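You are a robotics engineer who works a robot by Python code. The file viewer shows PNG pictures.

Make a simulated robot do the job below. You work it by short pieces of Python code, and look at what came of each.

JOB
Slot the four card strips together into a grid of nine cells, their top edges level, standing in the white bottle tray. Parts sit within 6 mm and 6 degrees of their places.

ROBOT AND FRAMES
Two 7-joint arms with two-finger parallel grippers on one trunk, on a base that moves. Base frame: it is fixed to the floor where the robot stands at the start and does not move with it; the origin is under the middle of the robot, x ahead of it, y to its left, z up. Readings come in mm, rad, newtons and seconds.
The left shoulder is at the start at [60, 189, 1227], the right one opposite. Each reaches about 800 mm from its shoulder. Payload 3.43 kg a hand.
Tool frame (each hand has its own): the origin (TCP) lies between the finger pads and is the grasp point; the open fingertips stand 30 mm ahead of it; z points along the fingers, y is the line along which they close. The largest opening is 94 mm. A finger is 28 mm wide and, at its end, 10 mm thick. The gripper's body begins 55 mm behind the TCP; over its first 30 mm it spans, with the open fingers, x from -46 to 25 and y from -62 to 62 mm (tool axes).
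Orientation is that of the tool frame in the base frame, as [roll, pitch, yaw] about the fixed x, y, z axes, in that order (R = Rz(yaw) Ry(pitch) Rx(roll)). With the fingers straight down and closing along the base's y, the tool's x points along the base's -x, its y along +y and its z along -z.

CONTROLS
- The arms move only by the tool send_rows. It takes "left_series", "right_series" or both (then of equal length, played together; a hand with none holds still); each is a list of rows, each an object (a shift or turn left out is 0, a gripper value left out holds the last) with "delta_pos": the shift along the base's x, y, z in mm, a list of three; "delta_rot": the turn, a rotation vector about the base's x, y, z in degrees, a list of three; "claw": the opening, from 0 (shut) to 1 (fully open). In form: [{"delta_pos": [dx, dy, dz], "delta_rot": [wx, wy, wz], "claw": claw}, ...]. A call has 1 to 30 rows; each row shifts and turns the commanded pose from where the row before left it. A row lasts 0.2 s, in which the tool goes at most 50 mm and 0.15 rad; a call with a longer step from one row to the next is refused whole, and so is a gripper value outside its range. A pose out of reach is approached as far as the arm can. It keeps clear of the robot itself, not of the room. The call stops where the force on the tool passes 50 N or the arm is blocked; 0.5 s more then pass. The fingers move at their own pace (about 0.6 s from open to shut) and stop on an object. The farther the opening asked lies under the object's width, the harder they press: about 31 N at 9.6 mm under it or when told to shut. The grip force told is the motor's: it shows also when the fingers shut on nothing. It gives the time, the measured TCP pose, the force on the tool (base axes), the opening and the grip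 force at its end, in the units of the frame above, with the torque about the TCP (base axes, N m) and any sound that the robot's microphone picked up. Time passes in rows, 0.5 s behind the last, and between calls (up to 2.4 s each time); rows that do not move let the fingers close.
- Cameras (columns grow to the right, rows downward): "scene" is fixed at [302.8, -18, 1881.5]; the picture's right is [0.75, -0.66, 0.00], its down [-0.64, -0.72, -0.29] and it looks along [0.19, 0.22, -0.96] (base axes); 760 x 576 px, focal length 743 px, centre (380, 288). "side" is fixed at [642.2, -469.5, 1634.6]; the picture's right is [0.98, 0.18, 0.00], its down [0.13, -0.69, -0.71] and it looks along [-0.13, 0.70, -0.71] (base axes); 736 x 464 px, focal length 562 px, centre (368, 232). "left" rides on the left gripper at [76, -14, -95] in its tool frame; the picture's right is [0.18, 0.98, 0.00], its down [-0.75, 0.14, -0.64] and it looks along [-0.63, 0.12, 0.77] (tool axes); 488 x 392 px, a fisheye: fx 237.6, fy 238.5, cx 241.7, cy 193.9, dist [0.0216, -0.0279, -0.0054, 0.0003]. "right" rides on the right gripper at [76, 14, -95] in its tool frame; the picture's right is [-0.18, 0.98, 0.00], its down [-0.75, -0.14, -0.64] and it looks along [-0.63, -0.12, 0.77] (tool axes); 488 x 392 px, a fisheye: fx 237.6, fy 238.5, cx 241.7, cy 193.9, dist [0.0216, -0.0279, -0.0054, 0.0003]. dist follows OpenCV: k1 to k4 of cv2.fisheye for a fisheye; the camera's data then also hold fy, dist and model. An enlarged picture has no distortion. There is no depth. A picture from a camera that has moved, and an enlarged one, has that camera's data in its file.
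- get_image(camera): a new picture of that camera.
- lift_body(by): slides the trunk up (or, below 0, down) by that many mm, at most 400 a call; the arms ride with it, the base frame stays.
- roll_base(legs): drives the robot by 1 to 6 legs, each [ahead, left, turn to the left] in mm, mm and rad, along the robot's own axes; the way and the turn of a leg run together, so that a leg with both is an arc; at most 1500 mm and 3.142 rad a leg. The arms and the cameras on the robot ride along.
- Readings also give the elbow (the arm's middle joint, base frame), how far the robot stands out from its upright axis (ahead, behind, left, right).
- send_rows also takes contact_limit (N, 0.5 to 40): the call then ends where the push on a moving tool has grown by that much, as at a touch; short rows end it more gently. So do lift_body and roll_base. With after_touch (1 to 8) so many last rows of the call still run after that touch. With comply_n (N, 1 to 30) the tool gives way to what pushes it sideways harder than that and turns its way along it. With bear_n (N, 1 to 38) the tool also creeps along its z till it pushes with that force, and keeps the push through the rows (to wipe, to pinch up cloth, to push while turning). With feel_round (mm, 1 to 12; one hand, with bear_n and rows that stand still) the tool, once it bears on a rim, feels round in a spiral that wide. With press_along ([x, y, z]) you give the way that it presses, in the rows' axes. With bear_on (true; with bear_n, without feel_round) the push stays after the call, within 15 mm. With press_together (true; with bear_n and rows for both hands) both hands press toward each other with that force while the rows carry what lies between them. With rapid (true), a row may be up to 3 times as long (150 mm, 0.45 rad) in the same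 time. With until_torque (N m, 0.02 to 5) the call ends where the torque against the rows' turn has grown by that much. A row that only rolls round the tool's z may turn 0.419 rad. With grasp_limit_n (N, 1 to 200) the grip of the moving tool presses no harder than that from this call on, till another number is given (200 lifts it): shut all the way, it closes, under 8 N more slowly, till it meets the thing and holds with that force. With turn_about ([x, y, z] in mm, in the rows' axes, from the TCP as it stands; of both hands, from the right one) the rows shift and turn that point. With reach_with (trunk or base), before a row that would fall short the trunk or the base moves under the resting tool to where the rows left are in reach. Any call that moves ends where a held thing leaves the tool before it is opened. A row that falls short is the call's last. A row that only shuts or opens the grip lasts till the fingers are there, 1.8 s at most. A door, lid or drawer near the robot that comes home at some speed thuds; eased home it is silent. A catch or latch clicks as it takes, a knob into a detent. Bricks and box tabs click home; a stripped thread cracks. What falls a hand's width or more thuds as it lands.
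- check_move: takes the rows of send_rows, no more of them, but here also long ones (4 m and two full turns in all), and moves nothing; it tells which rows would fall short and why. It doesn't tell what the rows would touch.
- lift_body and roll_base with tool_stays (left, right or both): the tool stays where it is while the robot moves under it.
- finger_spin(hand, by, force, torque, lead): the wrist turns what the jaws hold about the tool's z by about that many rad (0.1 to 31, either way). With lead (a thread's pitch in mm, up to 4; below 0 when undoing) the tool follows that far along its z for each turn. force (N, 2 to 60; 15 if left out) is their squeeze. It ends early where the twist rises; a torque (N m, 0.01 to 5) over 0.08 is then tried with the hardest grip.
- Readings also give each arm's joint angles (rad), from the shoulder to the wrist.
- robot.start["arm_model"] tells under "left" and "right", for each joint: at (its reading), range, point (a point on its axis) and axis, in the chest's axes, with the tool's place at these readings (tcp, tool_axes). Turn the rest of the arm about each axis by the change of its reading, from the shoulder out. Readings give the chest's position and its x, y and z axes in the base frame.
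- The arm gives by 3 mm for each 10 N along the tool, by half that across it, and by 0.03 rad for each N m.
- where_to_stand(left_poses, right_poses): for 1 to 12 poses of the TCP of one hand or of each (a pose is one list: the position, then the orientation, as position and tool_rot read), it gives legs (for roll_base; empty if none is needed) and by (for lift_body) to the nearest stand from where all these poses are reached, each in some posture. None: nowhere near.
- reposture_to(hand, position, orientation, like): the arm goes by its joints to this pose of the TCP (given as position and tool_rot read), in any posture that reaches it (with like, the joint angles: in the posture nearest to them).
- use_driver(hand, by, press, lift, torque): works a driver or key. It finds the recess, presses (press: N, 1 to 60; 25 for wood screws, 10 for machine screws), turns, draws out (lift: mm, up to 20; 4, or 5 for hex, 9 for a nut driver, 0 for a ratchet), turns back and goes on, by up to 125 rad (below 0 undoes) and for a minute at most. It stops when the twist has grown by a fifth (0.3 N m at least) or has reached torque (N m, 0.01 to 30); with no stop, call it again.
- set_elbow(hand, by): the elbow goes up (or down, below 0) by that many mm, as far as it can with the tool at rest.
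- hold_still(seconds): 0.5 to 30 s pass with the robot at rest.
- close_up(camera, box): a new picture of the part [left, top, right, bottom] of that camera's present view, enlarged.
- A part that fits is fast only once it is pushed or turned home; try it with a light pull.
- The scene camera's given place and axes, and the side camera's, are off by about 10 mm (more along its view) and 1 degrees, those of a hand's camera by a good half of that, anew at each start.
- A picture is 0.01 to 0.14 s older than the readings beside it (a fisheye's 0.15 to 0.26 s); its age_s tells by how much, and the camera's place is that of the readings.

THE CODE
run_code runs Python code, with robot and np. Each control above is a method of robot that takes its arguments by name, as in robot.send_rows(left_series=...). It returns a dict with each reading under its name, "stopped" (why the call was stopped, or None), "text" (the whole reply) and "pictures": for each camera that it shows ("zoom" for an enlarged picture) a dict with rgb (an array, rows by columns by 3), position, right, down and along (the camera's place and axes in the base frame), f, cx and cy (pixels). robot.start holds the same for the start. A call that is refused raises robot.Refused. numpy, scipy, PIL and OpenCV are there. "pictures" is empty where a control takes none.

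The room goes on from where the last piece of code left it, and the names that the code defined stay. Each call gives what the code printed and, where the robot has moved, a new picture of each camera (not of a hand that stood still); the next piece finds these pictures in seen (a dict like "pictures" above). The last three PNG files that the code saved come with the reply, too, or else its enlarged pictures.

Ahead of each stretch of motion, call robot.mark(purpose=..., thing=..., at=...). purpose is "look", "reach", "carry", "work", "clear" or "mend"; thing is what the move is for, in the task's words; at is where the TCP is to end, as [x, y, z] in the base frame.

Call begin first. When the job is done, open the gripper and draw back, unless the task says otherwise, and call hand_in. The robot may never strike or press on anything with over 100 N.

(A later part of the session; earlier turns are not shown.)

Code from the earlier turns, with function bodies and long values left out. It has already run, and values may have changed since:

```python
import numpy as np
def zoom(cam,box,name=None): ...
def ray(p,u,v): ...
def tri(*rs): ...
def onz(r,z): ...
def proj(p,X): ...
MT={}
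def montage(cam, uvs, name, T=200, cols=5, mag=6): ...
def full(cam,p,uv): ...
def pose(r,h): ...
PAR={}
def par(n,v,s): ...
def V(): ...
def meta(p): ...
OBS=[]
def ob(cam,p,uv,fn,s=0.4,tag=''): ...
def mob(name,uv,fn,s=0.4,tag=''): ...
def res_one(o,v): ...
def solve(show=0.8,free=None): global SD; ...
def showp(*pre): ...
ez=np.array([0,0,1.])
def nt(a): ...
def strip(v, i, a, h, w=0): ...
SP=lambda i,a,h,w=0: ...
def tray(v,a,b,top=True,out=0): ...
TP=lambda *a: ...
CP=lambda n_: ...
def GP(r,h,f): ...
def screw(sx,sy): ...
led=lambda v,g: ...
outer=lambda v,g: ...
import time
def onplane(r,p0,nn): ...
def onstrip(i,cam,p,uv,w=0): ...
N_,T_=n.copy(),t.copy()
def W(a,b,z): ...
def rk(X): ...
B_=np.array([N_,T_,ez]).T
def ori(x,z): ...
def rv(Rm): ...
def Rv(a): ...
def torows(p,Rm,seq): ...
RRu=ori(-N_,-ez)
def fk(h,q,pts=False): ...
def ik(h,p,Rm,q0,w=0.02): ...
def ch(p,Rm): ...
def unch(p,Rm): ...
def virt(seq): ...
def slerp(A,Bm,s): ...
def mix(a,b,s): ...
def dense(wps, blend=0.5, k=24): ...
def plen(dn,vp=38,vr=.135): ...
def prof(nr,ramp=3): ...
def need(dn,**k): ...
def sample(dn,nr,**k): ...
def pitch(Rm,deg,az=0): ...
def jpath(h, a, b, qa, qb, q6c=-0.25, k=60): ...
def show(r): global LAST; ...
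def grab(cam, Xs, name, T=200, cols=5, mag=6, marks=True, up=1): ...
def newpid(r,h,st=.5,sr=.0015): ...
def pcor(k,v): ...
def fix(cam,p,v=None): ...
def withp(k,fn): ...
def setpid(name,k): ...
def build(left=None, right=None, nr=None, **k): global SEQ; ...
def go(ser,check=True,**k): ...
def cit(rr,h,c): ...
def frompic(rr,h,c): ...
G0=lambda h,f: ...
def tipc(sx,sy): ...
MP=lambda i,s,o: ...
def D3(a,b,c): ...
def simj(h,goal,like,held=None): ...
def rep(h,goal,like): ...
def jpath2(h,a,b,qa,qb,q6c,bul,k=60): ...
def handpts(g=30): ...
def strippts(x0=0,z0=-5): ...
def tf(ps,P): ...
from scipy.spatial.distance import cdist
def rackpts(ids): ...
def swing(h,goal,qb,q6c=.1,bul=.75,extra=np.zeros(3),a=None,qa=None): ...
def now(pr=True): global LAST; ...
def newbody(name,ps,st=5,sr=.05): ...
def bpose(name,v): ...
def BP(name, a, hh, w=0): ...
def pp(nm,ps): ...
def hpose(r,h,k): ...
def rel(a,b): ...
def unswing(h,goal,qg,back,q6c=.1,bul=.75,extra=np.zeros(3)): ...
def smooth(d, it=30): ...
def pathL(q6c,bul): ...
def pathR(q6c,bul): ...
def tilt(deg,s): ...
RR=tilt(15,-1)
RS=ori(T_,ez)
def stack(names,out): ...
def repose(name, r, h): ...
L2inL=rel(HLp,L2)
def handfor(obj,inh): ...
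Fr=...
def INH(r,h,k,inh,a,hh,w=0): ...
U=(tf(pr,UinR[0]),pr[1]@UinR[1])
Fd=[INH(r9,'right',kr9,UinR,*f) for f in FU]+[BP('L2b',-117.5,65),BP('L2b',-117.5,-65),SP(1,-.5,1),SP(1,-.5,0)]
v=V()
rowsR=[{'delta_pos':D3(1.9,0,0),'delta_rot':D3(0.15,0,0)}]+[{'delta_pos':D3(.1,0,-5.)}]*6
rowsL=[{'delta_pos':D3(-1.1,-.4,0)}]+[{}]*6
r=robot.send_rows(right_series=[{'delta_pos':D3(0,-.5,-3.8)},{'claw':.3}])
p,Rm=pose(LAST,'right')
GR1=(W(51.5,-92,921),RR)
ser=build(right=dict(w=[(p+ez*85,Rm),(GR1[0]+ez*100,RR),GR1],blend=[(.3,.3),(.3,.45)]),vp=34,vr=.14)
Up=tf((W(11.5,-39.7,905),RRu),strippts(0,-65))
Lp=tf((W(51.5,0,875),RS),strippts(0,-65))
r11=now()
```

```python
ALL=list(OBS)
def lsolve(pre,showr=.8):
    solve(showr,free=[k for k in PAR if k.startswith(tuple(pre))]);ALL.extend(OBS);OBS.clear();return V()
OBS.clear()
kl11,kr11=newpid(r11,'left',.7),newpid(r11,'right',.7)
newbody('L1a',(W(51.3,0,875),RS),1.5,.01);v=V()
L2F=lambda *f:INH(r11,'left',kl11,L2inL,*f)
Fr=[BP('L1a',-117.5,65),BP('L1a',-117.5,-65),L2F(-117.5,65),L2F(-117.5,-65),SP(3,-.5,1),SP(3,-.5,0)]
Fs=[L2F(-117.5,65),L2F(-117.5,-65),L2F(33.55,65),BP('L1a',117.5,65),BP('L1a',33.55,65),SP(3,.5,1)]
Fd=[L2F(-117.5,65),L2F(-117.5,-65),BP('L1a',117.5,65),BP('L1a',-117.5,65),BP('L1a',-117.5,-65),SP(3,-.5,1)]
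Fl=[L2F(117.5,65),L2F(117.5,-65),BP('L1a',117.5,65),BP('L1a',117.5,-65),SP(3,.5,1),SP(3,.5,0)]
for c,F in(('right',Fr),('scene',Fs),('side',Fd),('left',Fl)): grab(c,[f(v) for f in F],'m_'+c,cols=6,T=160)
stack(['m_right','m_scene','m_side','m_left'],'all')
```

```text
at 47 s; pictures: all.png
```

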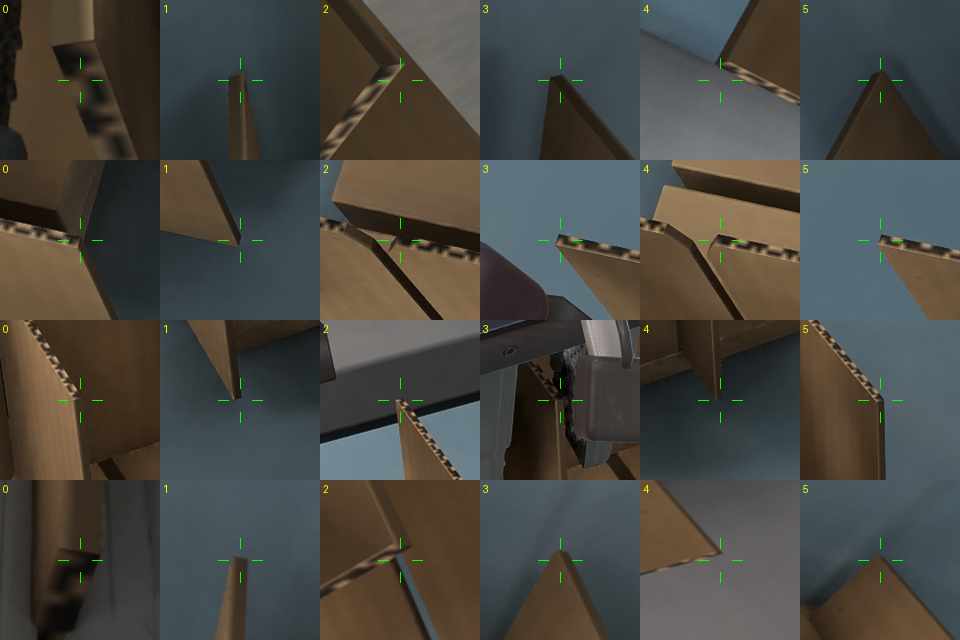

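```python
repose('m_right',r11,'right');setpid('m_right',kr11);repose('m_left',r11,'left');setpid('m_left',kl11)
for nm,F,uvs in(('m_right',Fr,[(73,42),(236,75),(394,65),(557,76),(721,62),(881,72)]),('m_scene',Fs,[(78,78),(239,82),(397,82),(558,80),(716,81),(880,80)]),('m_side',Fd,[(77,77),(238,79),(400,80),(559,79),(719,80),(881,81)]),('m_left',Fl,[(80,72),(241,78),(404,66),(561,71),(720,73),(879,76)])):
    for uv,f in zip(uvs,F): mob(nm,uv,f,.3)
v=lsolve([kl11,kr11,'L1a'],.6)
HLp=hpose(r11,'left',kl11);HRp=hpose(r11,'right',kr11);L1=bpose('L1a',v)
def comp(a,b): return tf(a,b[0]),a[1]@b[1]
L2=comp(HLp,L2inL);pp('L',HLp);pp('R',HRp);pp('L1',L1);pp('L2',L2);print(B_.T@HRp[1][:,1])
```

```text
chi2 50.37068397763499 n 48
  res scene m_scene0 [0.18 0.85]
  res left m_left4 [-0.66  0.31]
L [-29.03  89.71 920.17] x [0.005, 0.9646, -0.2637] z [0.0025, -0.2637, -0.9646]
R [ 51.94 -91.26 922.45] x [-0.0078, -0.9663, -0.2573] z [0.0039, 0.2573, -0.9663]
L1 [ 51.3    0.71 874.62] x [0.0005, 1.0, -0.0006] z [0.0002, 0.0006, 1.0]
L2 [-28.99  -0.68 874.28] x [0.0029, 1.0, -0.0002] z [-0.0019, 0.0002, 1.0]
[-1.    0.01 -0.  ]
at 47 s; pictures: none, as the robot has not moved
```

```python
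r=robot.send_rows(right_series=[{'delta_pos':D3(-.7,0,0),'delta_rot':[0,0,.38]},{'claw':0.0}],left_series=[{'delta_pos':D3(.7,.9,0)},{}]);show(r);r12=now()
def carry(wps,start,vp=36,blend=.5):
    # both hands ride with a common frame
    dn=dense([start]+wps,blend);nr=need(dn,vp=vp);seq=sample(dn,nr,vp=vp);out={}
    for h in('left','right'):
        a=pose(LAST,h);e=rel(start,a);out[h+'_series']=torows(*a,[comp(s,e) for s in seq])
    return out,seq
G0_=(W(11.4,0.2,810),Rv(ez*(v['psi']-np.arctan2(N_[1],N_[0])))@B_)
Tc=np.array([v['tx'],v['ty'],0]);RT=Rv(ez*v['tpsi'])
ser,seq=carry([(G0_[0]+ez*85,G0_[1]),(W(12,-200,915),G0_[1]),(Tc+ez*915,RT),(Tc+ez*904,RT)],G0_,blend=[(.45,.3),(.3,.3),(.1,.9)])
for s in seq: print(rk(s[0]))
print(robot.check_move(**ser)['text'])
```

```text
stopped: None t 47.7
left [-29.45  91.53 919.3 ] x [0.004, 0.964, -0.265] z [0.003, -0.265, -0.964] F [ 0.24  0.32 -0.1 ] M [ 0.02 -0.03 -0.03] gap 6.5 31.0 q [0.635, 1.408, 0.021, 1.778, -1.965, -0.23, -0.262]
right [ 51.73 -91.46 920.9 ] x [0.003, -0.966, -0.259] z [0.002, 0.259, -0.966] F [ 0.26  0.18 -0.3 ] M [ 0.02 -0.01  0.  ] gap 6.7 30.9 q [-0.689, 1.421, 0.215, 1.108, 0.74, 0.297, -1.576]
chest [-354.89 -244.78 1378.3 ] [189.9, -5.1, 0.651] ["left joints allow a turn about the tool's z of: [3.491, -3.316]", "right joints allow a turn about the tool's z of: [4.538, -1.571]"]
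now left [-28.41  91.87 919.14] x [0.003, 0.965, -0.264] z [0.002, -0.264, -0.965] cam [-27.36  92.2  918.97]
now right [ 51.62 -90.85 920.3 ] x [0.001, -0.966, -0.258] z [0.002, 0.258, -0.966] cam [ 51.51 -90.23 919.69]
[ 11.4    0.2  818.68]
[ 11.4    0.2  836.04]
[ 11.4   -0.14 862.07]
[ 11.46 -18.96 889.67]
[ 11.56 -51.9  900.01]
[ 11.66 -86.42 903.65]
[  11.76 -120.98  907.11]
[  12.04 -155.54  910.4 ]
[  13.49 -190.16  912.6 ]
[  15.86 -224.78  913.95]
[  18.86 -259.36  914.69]
[  22.35 -293.91  914.98]
[  26.13 -328.43  915.  ]
[  29.93 -362.95  915.  ]
[  33.73 -397.46  915.  ]
[  37.53 -431.98  915.  ]
[  41.32 -466.49  915.  ]
[  45.12 -501.01  915.  ]
[  47.97 -526.89  914.51]
[  49.81 -543.65  910.84]
[  50.29 -547.96  904.  ]
every row is in reach
at 48 s; pictures: scene, right, side
```

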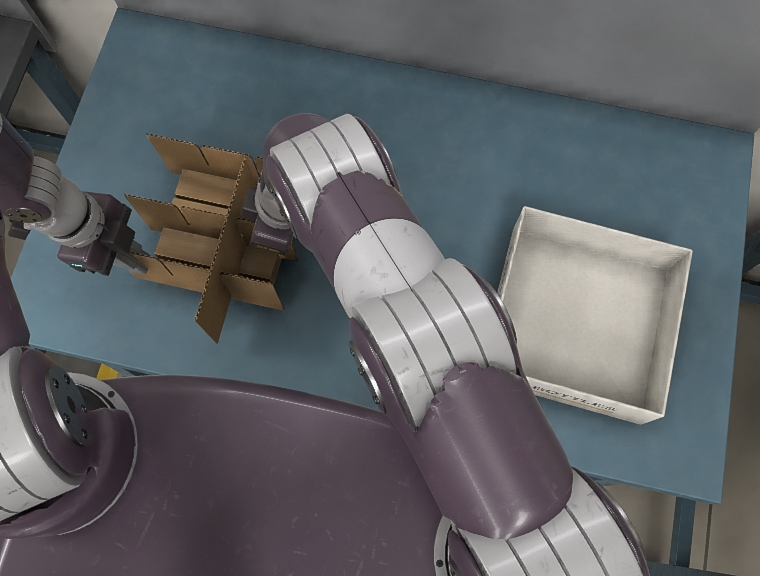

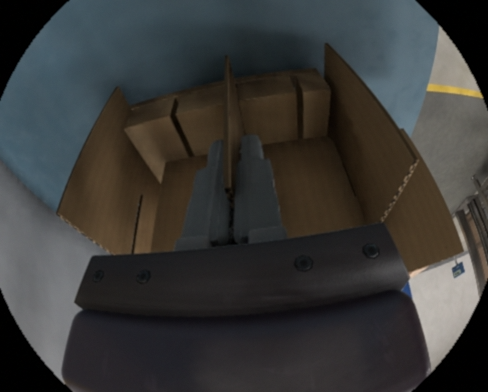

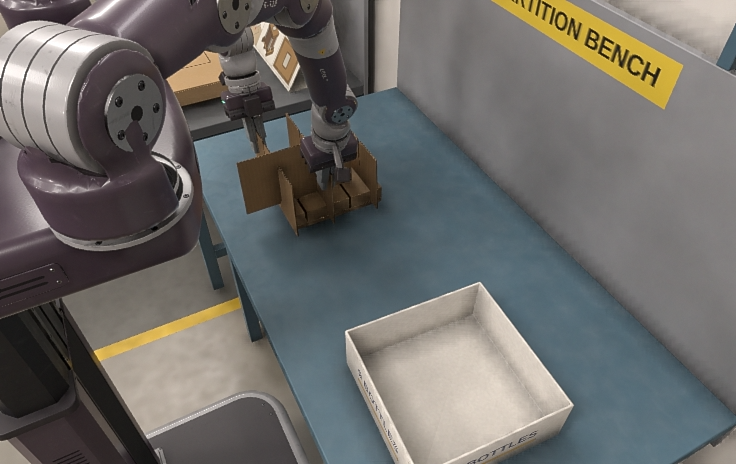

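```python
L1inR=rel((W(51.4,-91.1,921.3),RR),(W(51.4,.5,875),RS))
ser,seq=carry([(G0_[0]+ez*85,G0_[1]),(W(12,-200,915),G0_[1]),(Tc+ez*915,RT),(Tc+ez*905,RT)],G0_,vp=26,blend=[(.45,.3),(.3,.3),(.1,.9)])
robot.mark(purpose='carry',thing='three slotted card strips, into the white bottle tray',at=comp((Tc+ez*803,RT),rel(G0_,pose(LAST,'right')))[0].tolist())
go(ser);r13=now()
pp('L2',comp(pose(r13,'left'),L2inL));pp('L1',comp(pose(r13,'right'),L1inR))
zoom('side',[320,210,600,464],'a')
```

```text
stopped: None t 54.5
left [  14.35 -457.94 1015.3 ] x [0.058, 0.963, -0.264] z [-0.013, -0.264, -0.965] F [ 0.82  0.26 -0.4 ] M [-0.04 -0.04  0.06] gap 6.5 30.8 q [-0.84, 1.388, -0.223, 1.522, -2.508, -0.321, 1.752]
right [  85.47 -640.   1018.6 ] x [-0.047, -0.963, -0.266] z [0.01, 0.266, -0.964] F [-0.66  0.62 -1.  ] M [-0.06 -0.    0.01] gap 6.7 31.8 q [0.607, 1.079, 0.361, 1.227, 0.38, 0.649, -2.445]
chest [-355.52 -250.94 1380.9 ] [189.9, -5.1, 0.651] ["left joints allow a turn about the tool's z of: [4.712, -1.222]", "right joints allow a turn about the tool's z of: [5.411, -0.524]"]
now left [  14.21 -457.82 1014.65] x [0.056, 0.963, -0.263] z [-0.014, -0.262, -0.965] cam [  14.07 -457.69 1014.  ]
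now right [  84.93 -639.97 1018.13] x [-0.048, -0.963, -0.265] z [0.01, 0.265, -0.964] cam [  84.4  -639.95 1017.66]
L2 [   9.3  -548.03  968.67] x [0.0566, 0.9984, 0.0008] z [-0.0, -0.0008, 1.0]
L1 [  89.32 -548.19  972.4 ] x [0.0494, 0.9988, 0.0062] z [0.0029, -0.0063, 1.0]
at 55 s; pictures: scene, right, left, side, a.png
```

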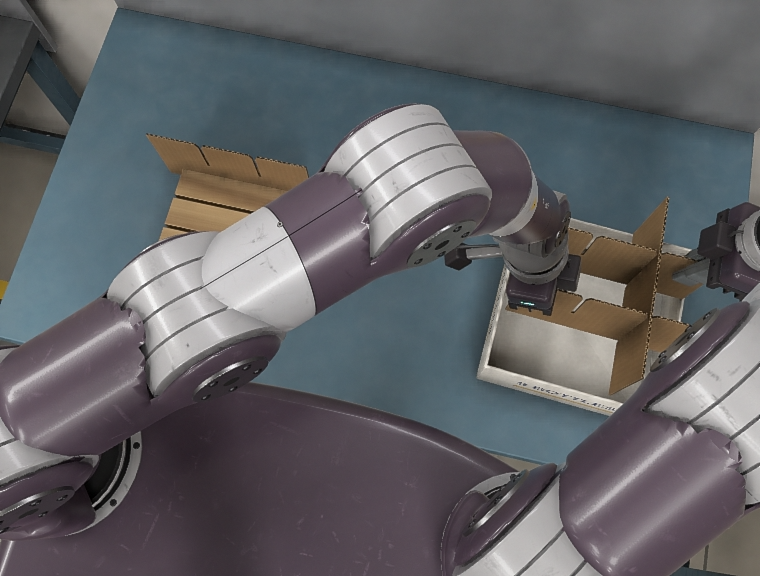

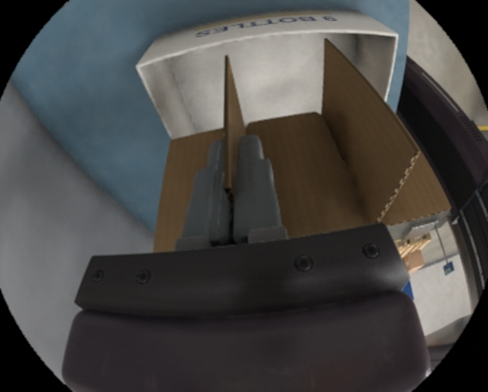

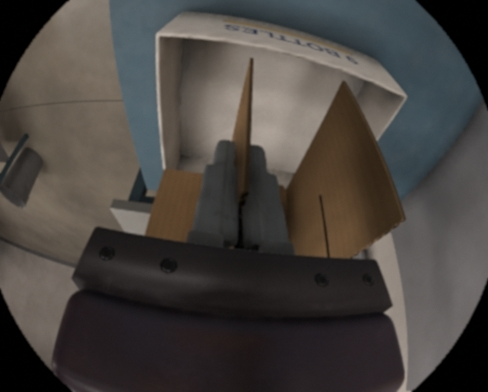

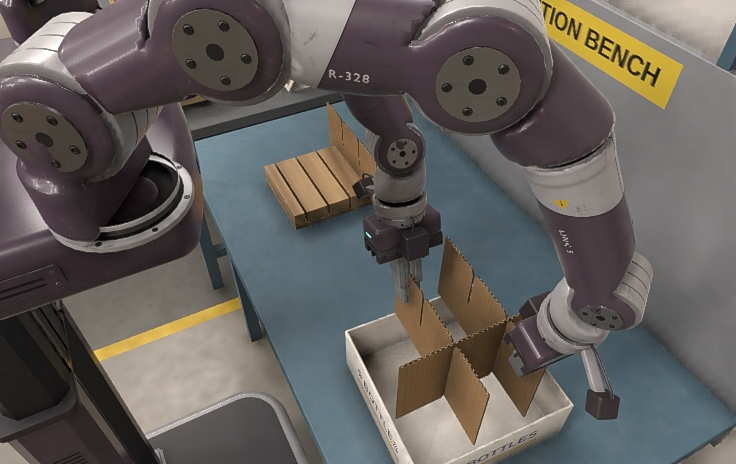

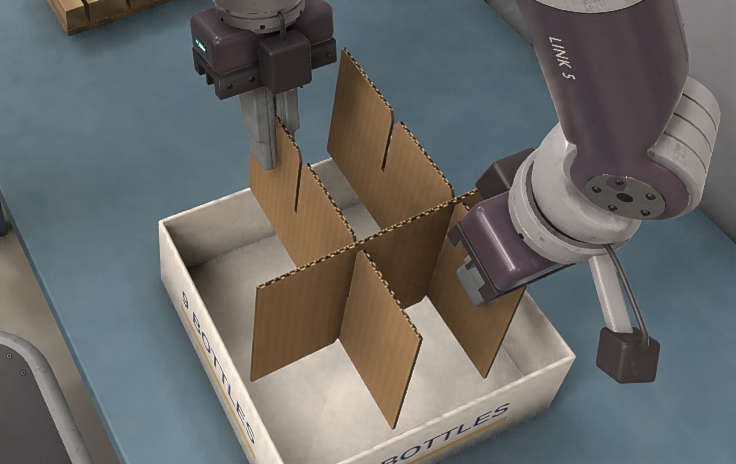

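```python
kl13,kr13=newpid(r13,'left',.9),newpid(r13,'right',.9)
newbody('L2c',comp(pose(r13,'left'),L2inL),2,.005);newbody('L1c',comp(pose(r13,'right'),L1inR),2,.005)
nT,tT=nt(v['tpsi']);RU=ori(-nT,-ez)
def tk(X): return np.array([(X-Tc)@nT,(X-Tc)@tT,X[2]])
newbody('U1d',(Tc-tT*39.75-nT*.9+ez*972,RU),3,.02);v=V()
A=lambda *f:BP('L2c',*f);Bq=lambda *f:BP('L1c',*f);Uq=lambda *f:BP('U1d',*f)
FF={'right':[Bq(-117.5,65),Bq(-117.5,-65),A(-117.5,65),A(-117.5,-65),TP(1,-1),TP(-1,-1),Uq(-117.5,65,-1.25),Uq(117.5,-65)],
'left':[A(117.5,65),A(117.5,-65),Bq(117.5,65),Bq(117.5,-65),TP(1,1),TP(-1,1),Uq(117.5,65,1.25)],
'scene':[Uq(-117.5,-65),Uq(117.5,65),A(-117.5,65),A(33.55,65),Bq(33.55,65),TP(-1,1)],
'side':[Uq(117.5,-65),Uq(117.5,65,-1.25),A(-117.5,65),A(-117.5,-65),Bq(117.5,65),Bq(-117.5,-65),Bq(117.5,-65,1.25),A(117.5,-65,1.25),TP(-1,1),TP(1,-1)]}
for c,F in FF.items(): grab(c,[f(v) for f in F],'m_'+c)
stack(['m_right','m_left'],'hands');stack(['m_scene','m_side'],'fixed')
```

```text
at 55 s; pictures: hands.png, fixed.png
```

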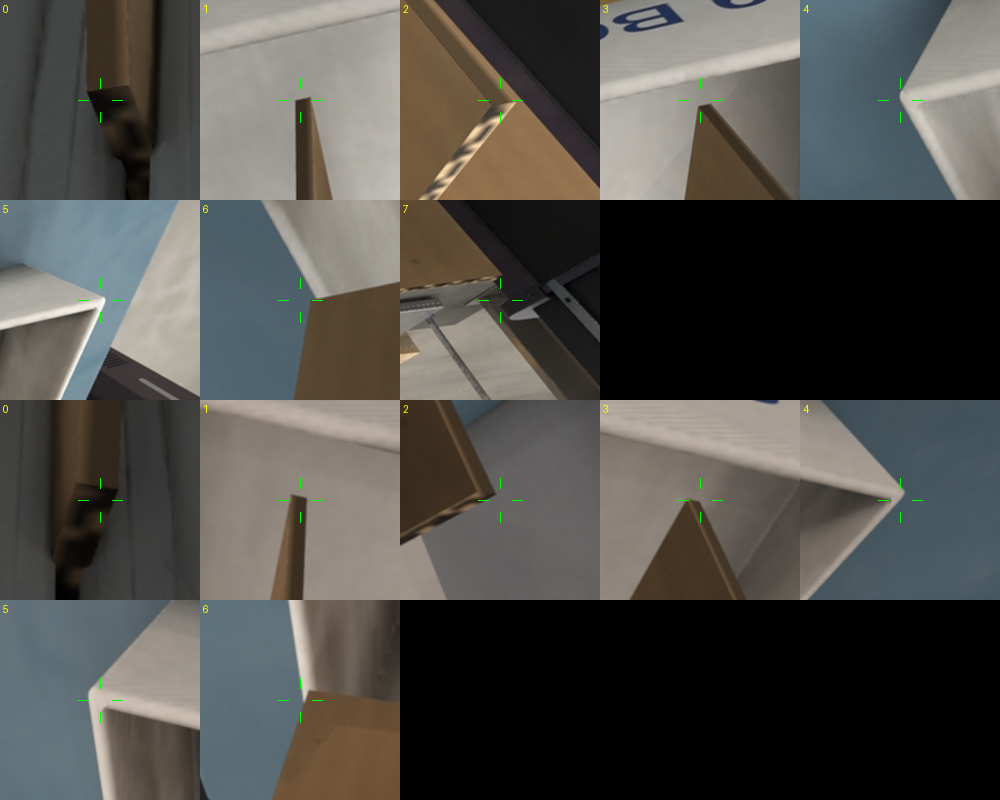

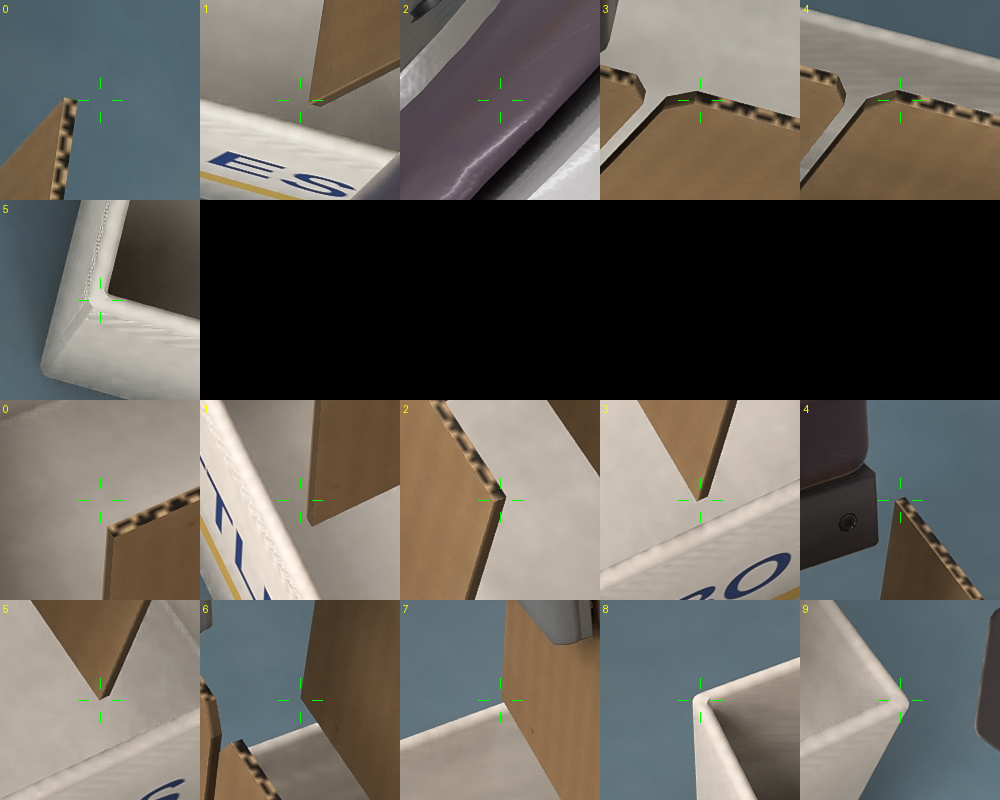

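```python
repose('m_right',r13,'right');setpid('m_right',kr13);repose('m_left',r13,'left');setpid('m_left',kl13)
UV={'right':[(108,89),(303,99),(507,104),(704,105),(903,98),(100,301),(311,299),(500,277)],
'left':[(97,86),(299,96),(485,95),(693,100),(899,94),(96,296),(309,290)],
'scene':[(71,99),(315,104),None,(696,98),(897,97),(99,301)],
'side':[(110,132),(313,126),(500,96),(702,99),(900,99),(104,297),(300,298),(502,301),(701,301),(901,302)]}
for c in FF:
    for uv,f in zip(UV[c],FF[c]):
        if uv: mob('m_'+c,uv,f,.35)
ALL.extend(OBS);OBS[:]=ALL;t0=time.time();solve(1.0);OBS.clear();v=V();print(time.time()-t0);showp('t','zt')
Tc=np.array([v['tx'],v['ty'],0]);RT=Rv(ez*v['tpsi']);nT,tT=nt(v['tpsi'])
def corners(nm,ps):
    print(nm,'c',tk(ps[0]),'|',*[tk(tf(ps,np.array([a,0,b]))) for b in(-65,65) for a in(-117.5,117.5)])
for nm in('L2c','L1c','U1d'): corners(nm,bpose(nm,v))
HLp=hpose(r13,'left',kl13);HRp=hpose(r13,'right',kr13)
for a,b,c in((HLp,'L2c',L2inL),(HRp,'L1c',L1inR)):
    e=rel(comp(a,c),bpose(b,v));print(e[0],rv(e[1])*1000)
print(pcor(kl13,v)[0],pcor(kr13,v)[0])
# inner rim corners from the first scene crops
for uv in[(511,512),(686,513),(892,487),(115,695)]:
    i=int(uv[1]//200)*5+int(uv[0]//200);print(tk(onz(ray(fix('scene',MT['m_s'][1][i]),*uv),v['tz']-1)))
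```

```text
chi2 208.4108875518944 n 444
  res left m_l10 [-1.57  1.28]
  res side outR [ 0.9  -1.25]
9.337385654449463
zt=797.7±1.1; tx=699.8±0.34; ty=0.6519±0.35; tpsi=0.5905±0.001; tw=243.2±0.2; tz=888.8±0.46; 
L2c c [-40.82  -2.08 968.58] | [ -41.2  -119.76  903.9 ] [-40.24 115.24 903.25] [ -41.4 -119.4 1033.9] [ -40.45  115.6  1033.25]
L1c c [ 38.95   1.63 972.48] | [  39.83 -115.42  906.68] [ 37.85 119.56 908.27] [  40.04 -116.3  1036.68] [  38.07  118.69 1038.27]
U1d c [ -0.62 -40.05 967.09] | [ 116.45  -35.75 1032.72] [-118.4   -44.09 1031.46] [117.16 -36.01 902.73] [-117.69  -44.36  901.46]
[-0.24  0.44 -0.37] [-1.9   1.92 -2.37]
[0.16 0.11 0.72] [-1.41 -1.75  2.12]
[0.18 0.81 0.12] [ 0.36 -0.16 -0.54]
[120.73 118.96 887.8 ]
[ 118.64 -120.29  887.8 ]
[-119.79 -120.77  887.8 ]
[-118.88  119.99  887.8 ]
at 55 s; pictures: none, as the robot has not moved
```

```python
RST=ori(tT,ez)
L2inL=mix(L2inL,rel(HLp,bpose('L2c',v)),.6);L1inR=rel(HRp,bpose('L1c',v))
def Tp(a,b,z): return Tc+a*nT+b*tT+z*ez
gL=handfor((Tp(-39.6,0,962),RST),rel(HLp,bpose('L2c',v)));gR=handfor((Tp(39.9,0,962),RST),L1inR)
go(build(left=dict(start=HLp,w=[gL]),right=dict(start=HRp,w=[gR]),nr=2));r14=now()
def held(r,name):
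    global v,FF
    kl,kr=newpid(r,'left',.9),newpid(r,'right',.9);v=V()
    A=lambda *f:INH(r,'left',kl,L2inL,*f);Bq=lambda *f:INH(r,'right',kr,L1inR,*f)
    corners('L2',comp(pose(r,'left'),L2inL));corners('L1',comp(pose(r,'right'),L1inR))
    FF={'right':[A(-117.5,65),A(-117.5,-65),TP(1,-1),TP(-1,-1)],'left':[Bq(117.5,65),Bq(117.5,-65),TP(1,1),TP(-1,1)],
    'scene':[A(33.55,65),A(45.95,65),Bq(33.55,65),Bq(45.95,65)],'side':[A(-117.5,65),A(-117.5,-65),Bq(117.5,65),Bq(-117.5,-65)]}
    for c,F in FF.items(): grab(c,[f(v) for f in F],'m_'+c)
    stack(['m_'+c for c in FF],name)
    repose('m_right',r,'right');setpid('m_right',kr);repose('m_left',r,'left');setpid('m_left',kl)
    return kl,kr
kl14,kr14=held(r14,'all')
newbody('U1e',(Tp(0,-39.75,960),RU),3,.02);v=V()
Uq=lambda *f:BP('U1e',*f)
FU2={'scene':[Uq(-117.5,-65),Uq(117.5,65)],'side':[Uq(117.5,-65),Uq(117.5,65,-1.25)],'right':[Uq(-117.5,65,-1.25)],'left':[Uq(117.5,65,1.25)]}
for c,F in FU2.items(): grab(c,[f(v) for f in F],'u_'+c)
stack(['u_'+c for c in FU2],'uall')
```

```text
stopped: None t 56.0
left [  16.29 -454.53 1007.6 ] x [0.049, 0.964, -0.26] z [-0.012, -0.26, -0.966] F [-0.52  0.14 -1.  ] M [ 0.05 -0.03 -0.01] gap 6.5 30.7 q [-0.831, 1.4, -0.216, 1.515, -2.491, -0.314, 1.733]
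right [  84.73 -640.32 1007.8 ] x [-0.052, -0.964, -0.259] z [0.024, 0.258, -0.966] F [-0.12  0.34 -0.1 ] M [-0.   -0.02  0.01] gap 6.7 30.9 q [0.609, 1.098, 0.372, 1.215, 0.398, 0.623, -2.461]
chest [-355.44 -251.   1380.9 ] [189.9, -5.0, 0.651] ["left joints allow a turn about the tool's z of: [4.712, -1.222]", "right joints allow a turn about the tool's z of: [5.411, -0.524]"]
now left [  16.38 -454.57 1007.12] x [0.048, 0.965, -0.259] z [-0.012, -0.258, -0.966] cam [  16.47 -454.61 1006.63]
now right [  85.02 -640.79 1007.44] x [-0.054, -0.964, -0.259] z [0.023, 0.258, -0.966] cam [  85.31 -641.26 1007.07]
L2 c [-38.59   1.08 960.53] | [ -38.05 -116.17  895.07] [-39.13 118.83 895.99] [ -38.05 -116.68 1025.07] [ -39.13  118.32 1025.99]
L1 c [ 40.25   0.95 961.9 ] | [  40.7  -116.41  896.65] [ 40.99 118.59 897.17] [  39.5  -116.69 1026.64] [  39.79  118.3  1027.16]
at 56 s; pictures: scene, right, left, side, all.png, uall.png
```

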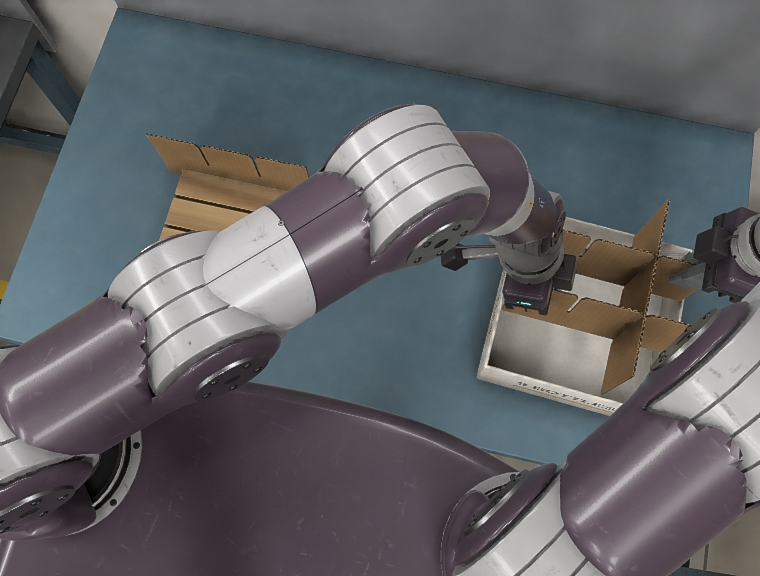

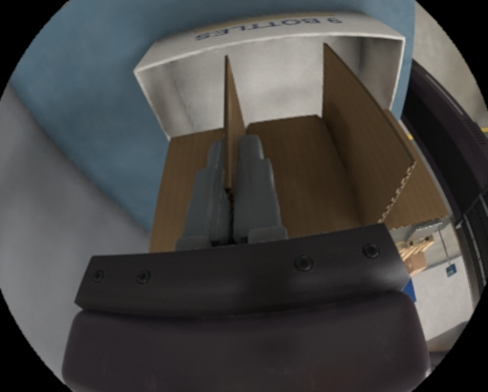

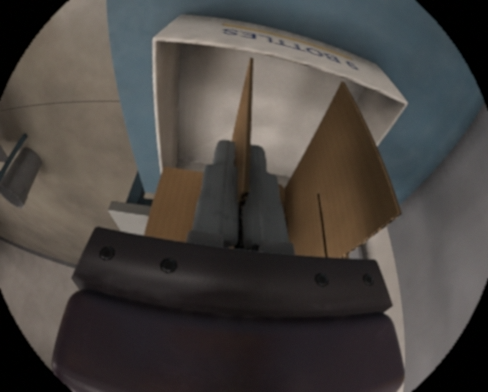

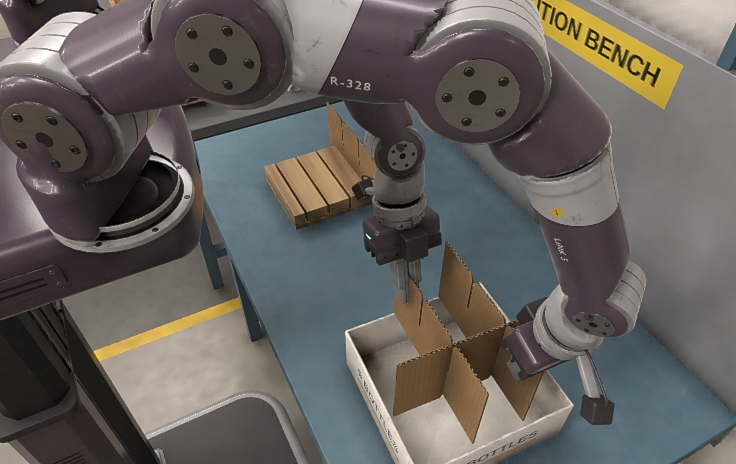

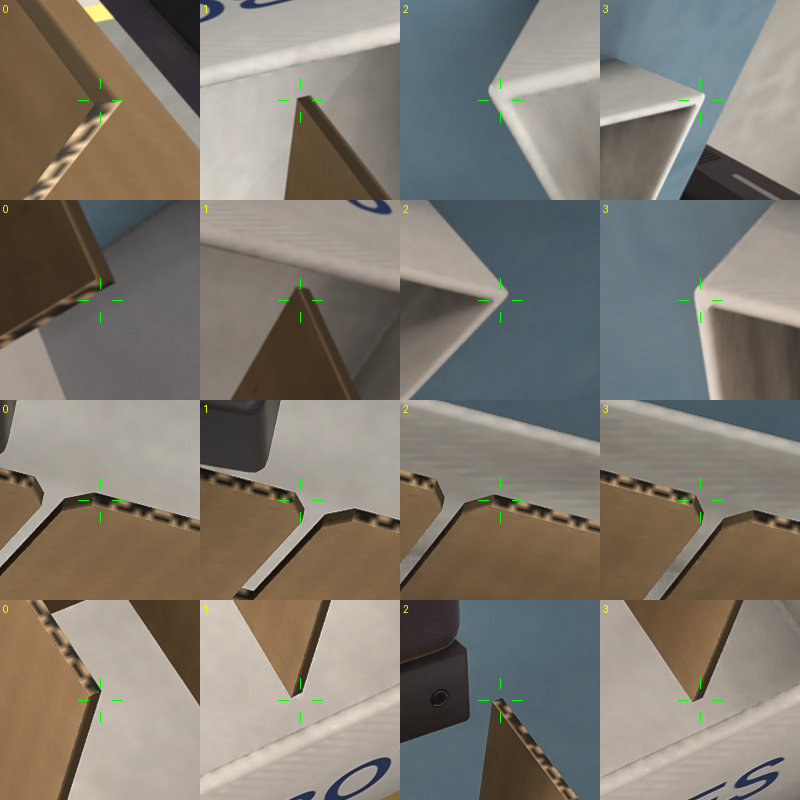

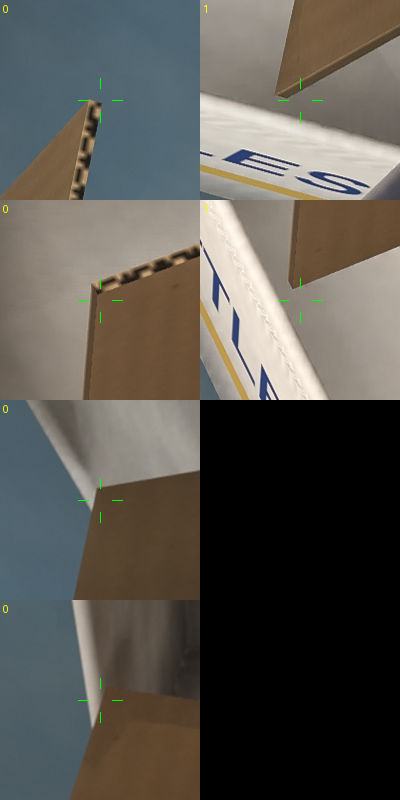

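```python
UV={'right':[(108,102),(304,97),(495,93),(700,97)],'left':[(105,85),(302,89),(501,94),(702,96)],
'scene':[(93,99),(292,99),(493,101),(693,101)],'side':[(95,94),(297,95),(498,101),(697,100)]}
for c in FF:
    for uv,f in zip(UV[c],FF[c]): mob('m_'+c,uv,f,.35)
repose('u_right',r14,'right');setpid('u_right',kr14);repose('u_left',r14,'left');setpid('u_left',kl14)
for c,uvs in {'scene':[(95,101),(281,96)],'side':[(94,88),(293,89)],'right':[(97,88)],'left':[(104,88)]}.items():
    for uv,f in zip(uvs,FU2[c]): mob('u_'+c,uv,f,.35)
v=lsolve([kl14,kr14,'U1e'],.6)
HLp=hpose(r14,'left',kl14);HRp=hpose(r14,'right',kr14)
corners('L2',comp(HLp,L2inL));corners('L1',comp(HRp,L1inR));corners('U',bpose('U1e',v))
```

```text
chi2 75.77395730594883 n 44
  res left m_left0 [-0.62  0.14]
  res left m_left2 [-0.37  1.  ]
  res left m_left3 [-0.01  1.08]
  res scene m_scene0 [0.86 0.29]
  res scene m_scene1 [1.05 0.28]
  res side m_side1 [0.1  0.64]
  res scene u_scene1 [0.7  0.19]
  res left u_left0 [-0.14 -0.75]
L2 c [-39.13   1.51 961.42] | [ -38.78 -115.96  896.37] [-39.36 119.04 896.47] [ -38.9  -116.01 1026.37] [ -39.47  118.99 1026.47]
L1 c [ 39.98   1.92 961.43] | [  40.31 -115.56  896.39] [ 40.81 119.44 896.47] [  39.15 -115.6  1026.38] [  39.65  119.4  1026.47]
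U c [  0.24 -37.93 958.71] | [ 118.1   -39.53 1023.02] [-116.87  -36.22 1024.39] [117.35 -39.64 893.03] [-117.63  -36.32  894.39]
at 56 s; pictures: none, as the robot has not moved
```

```python
def DT(a,b,c): return [float(x) for x in RT@np.array([a,b,c],float)]
rl=[{'delta_pos':DT(-.2,-1.7,-1)}]+[{'delta_pos':DT(0,0,-5)}]*8
rr=[{'delta_pos':DT(0,-2.0,-1),'delta_rot':DT(0,.3,0)}]+[{'delta_pos':DT(0,0,-5)}]*8
go({'left_series':rl,'right_series':rr},contact_limit=4);r15=now()
kl15,kr15=held(r15,'all');zoom('side',[320,230,600,464],'a')
```

```text
stopped: None t 58.3
left [  15.69 -453.82  967.2 ] x [0.049, 0.964, -0.26] z [-0.012, -0.26, -0.966] F [ 0.6  0.3 -0.7] M [ 0.01 -0.03  0.02] gap 6.5 31.2 q [-0.833, 1.508, -0.199, 1.408, -2.459, -0.298, 1.703]
right [  85.5  -643.28  966.1 ] x [-0.055, -0.964, -0.259] z [0.012, 0.259, -0.966] F [ 0.04  0.22 -0.7 ] M [-0.03 -0.    0.02] gap 6.7 31.2 q [0.611, 1.241, 0.351, 1.098, 0.386, 0.623, -2.45]
chest [-355.28 -251.12 1381.  ] [189.9, -5.0, 0.651] ["left joints allow a turn about the tool's z of: [4.712, -1.222]", "right joints allow a turn about the tool's z of: [5.411, -0.524]"]
now left [  15.39 -453.44  966.53] x [0.048, 0.965, -0.259] z [-0.012, -0.259, -0.966] cam [  15.1  -453.05  965.86]
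now right [  86.4  -643.63  965.86] x [-0.056, -0.964, -0.259] z [0.012, 0.258, -0.966] cam [  87.3  -643.98  965.61]
L2 c [-39.57   2.12 920.01] | [ -38.94 -115.17  854.63] [-40.2  119.83 855.39] [ -38.94 -115.59  984.63] [-40.2  119.41 985.39]
L1 c [ 41.26  -1.84 920.27] | [  41.08 -119.24  855.08] [ 41.27 115.76 855.45] [  41.25 -119.44  985.08] [ 41.43 115.56 985.45]
at 58 s; pictures: scene, right, left, side, all.png, a.png
```

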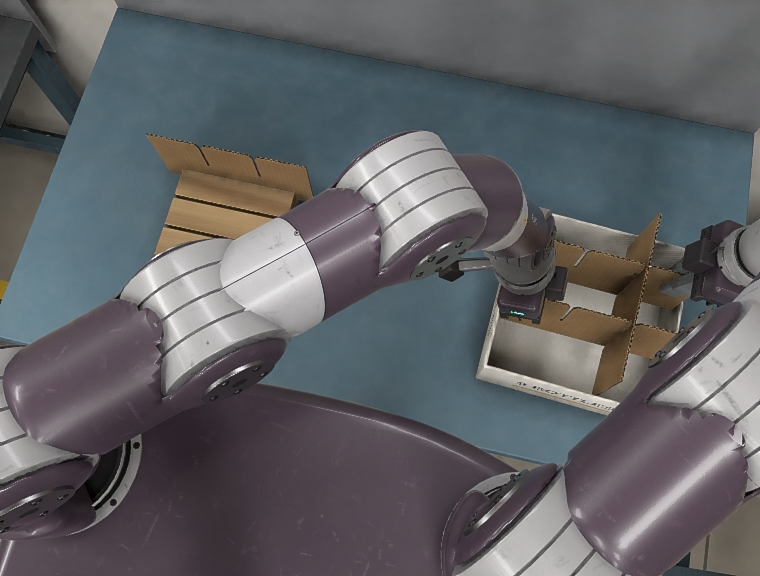

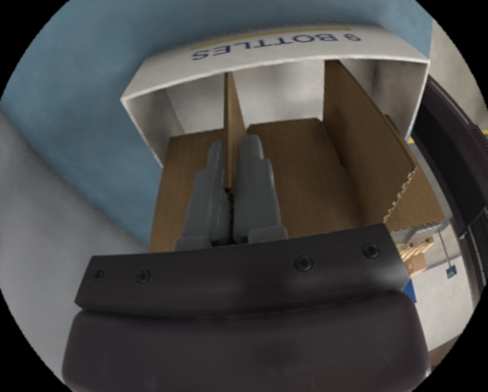

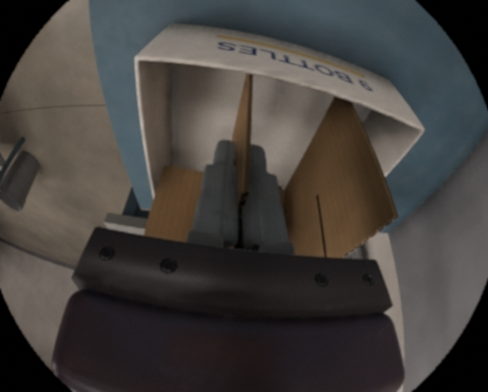

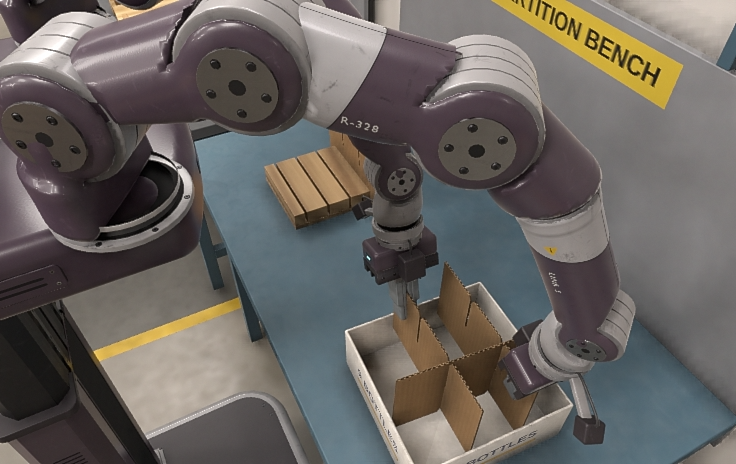

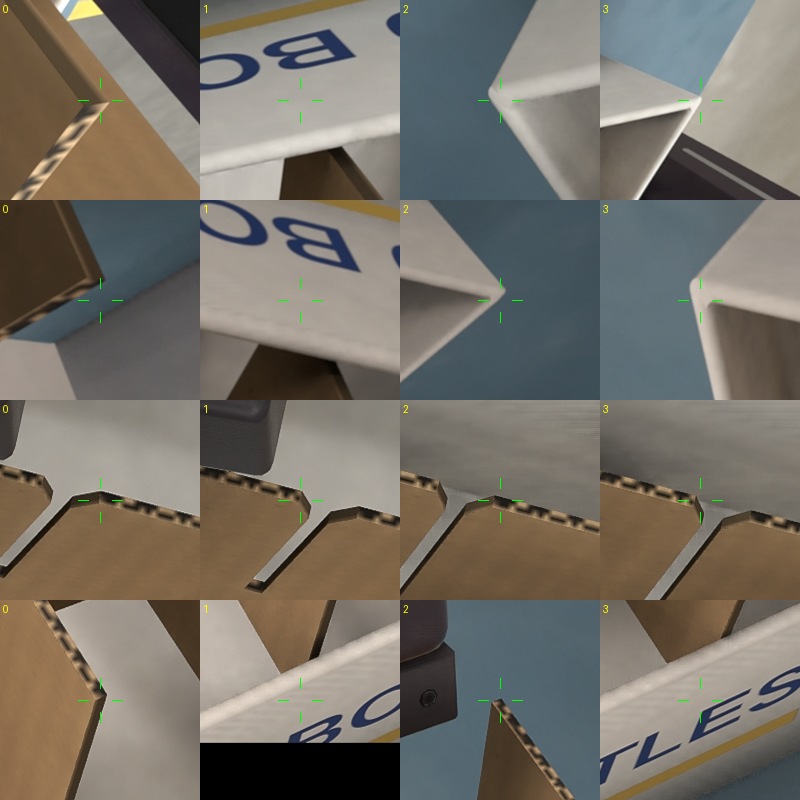

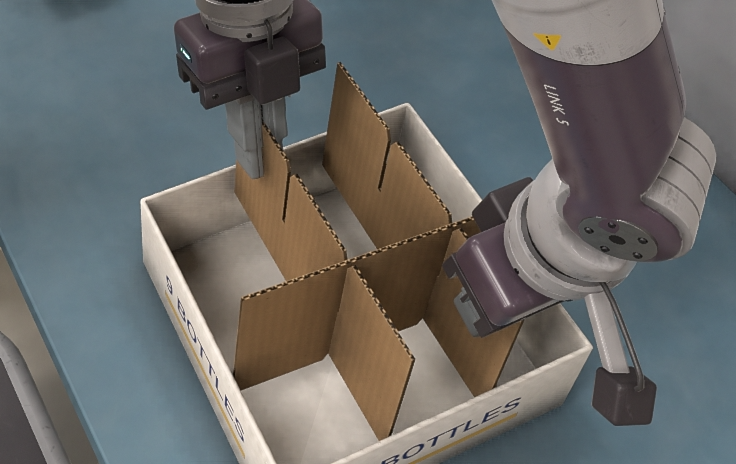

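```python
rl=[{'delta_pos':DT(0,-.27,-4.9)}]*10+[{'delta_pos':DT(0,0,-1.5)}]*6
rr=[{'delta_pos':DT(-.08,.05,-4.92)}]*10+[{'delta_pos':DT(0,0,-1.5)}]*6
go({'left_series':rl,'right_series':rr},contact_limit=3);r16=now()
kl16,kr16=held(r16,'all');zoom('side',[320,250,600,464],'a')
```

```text
stopped: stopped in row 14 (right hand): the force on the tool changed by as much as was asked; the commanded pose now lies on the row's line, as far along as the tool got t 61.6
left [  17.09 -457.13  915.1 ] x [0.053, 0.964, -0.259] z [-0.014, -0.259, -0.966] F [-0.58 -0.44  0.  ] M [ 0.02  0.05 -0.03] gap 6.5 31.0 q [-0.836, 1.679, -0.194, 1.211, -2.498, -0.316, 1.742]
right [  84.58 -643.34  915.7 ] x [-0.055, -0.964, -0.259] z [0.014, 0.259, -0.966] F [-0.32 -0.26  2.1 ] M [ 0.08 -0.03  0.  ] gap 6.7 30.6 q [0.613, 1.422, 0.319, 0.951, 0.389, 0.621, -2.456]
chest [-355.44 -251.   1380.9 ] [189.9, -5.0, 0.651] ["left joints allow a turn about the tool's z of: [4.712, -1.222]", "right joints allow a turn about the tool's z of: [5.411, -0.524]", "stopped in row 14 (right hand): the force on the tool changed by as much as was asked; the commanded pose now lies on the row's line, as far along as the tool got"]
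now left [  16.36 -457.44  914.94] x [0.051, 0.964, -0.26] z [-0.015, -0.26, -0.966] cam [  15.64 -457.76  914.78]
now right [  85.04 -643.82  915.18] x [-0.057, -0.964, -0.258] z [0.014, 0.258, -0.966] cam [  85.5  -644.3   914.65]
L2 c [-38.79  -1.86 868.48] | [ -38.69 -119.19  803.19] [-39.08 115.8  803.78] [ -38.5  -119.52  933.19] [-38.88 115.48 933.78]
L1 c [ 40.08  -2.12 869.55] | [  39.9  -119.54  804.41] [ 40.31 115.46 804.68] [  39.84 -119.69  934.41] [ 40.25 115.3  934.68]
at 62 s; pictures: scene, right, left, side, all.png, a.png
```

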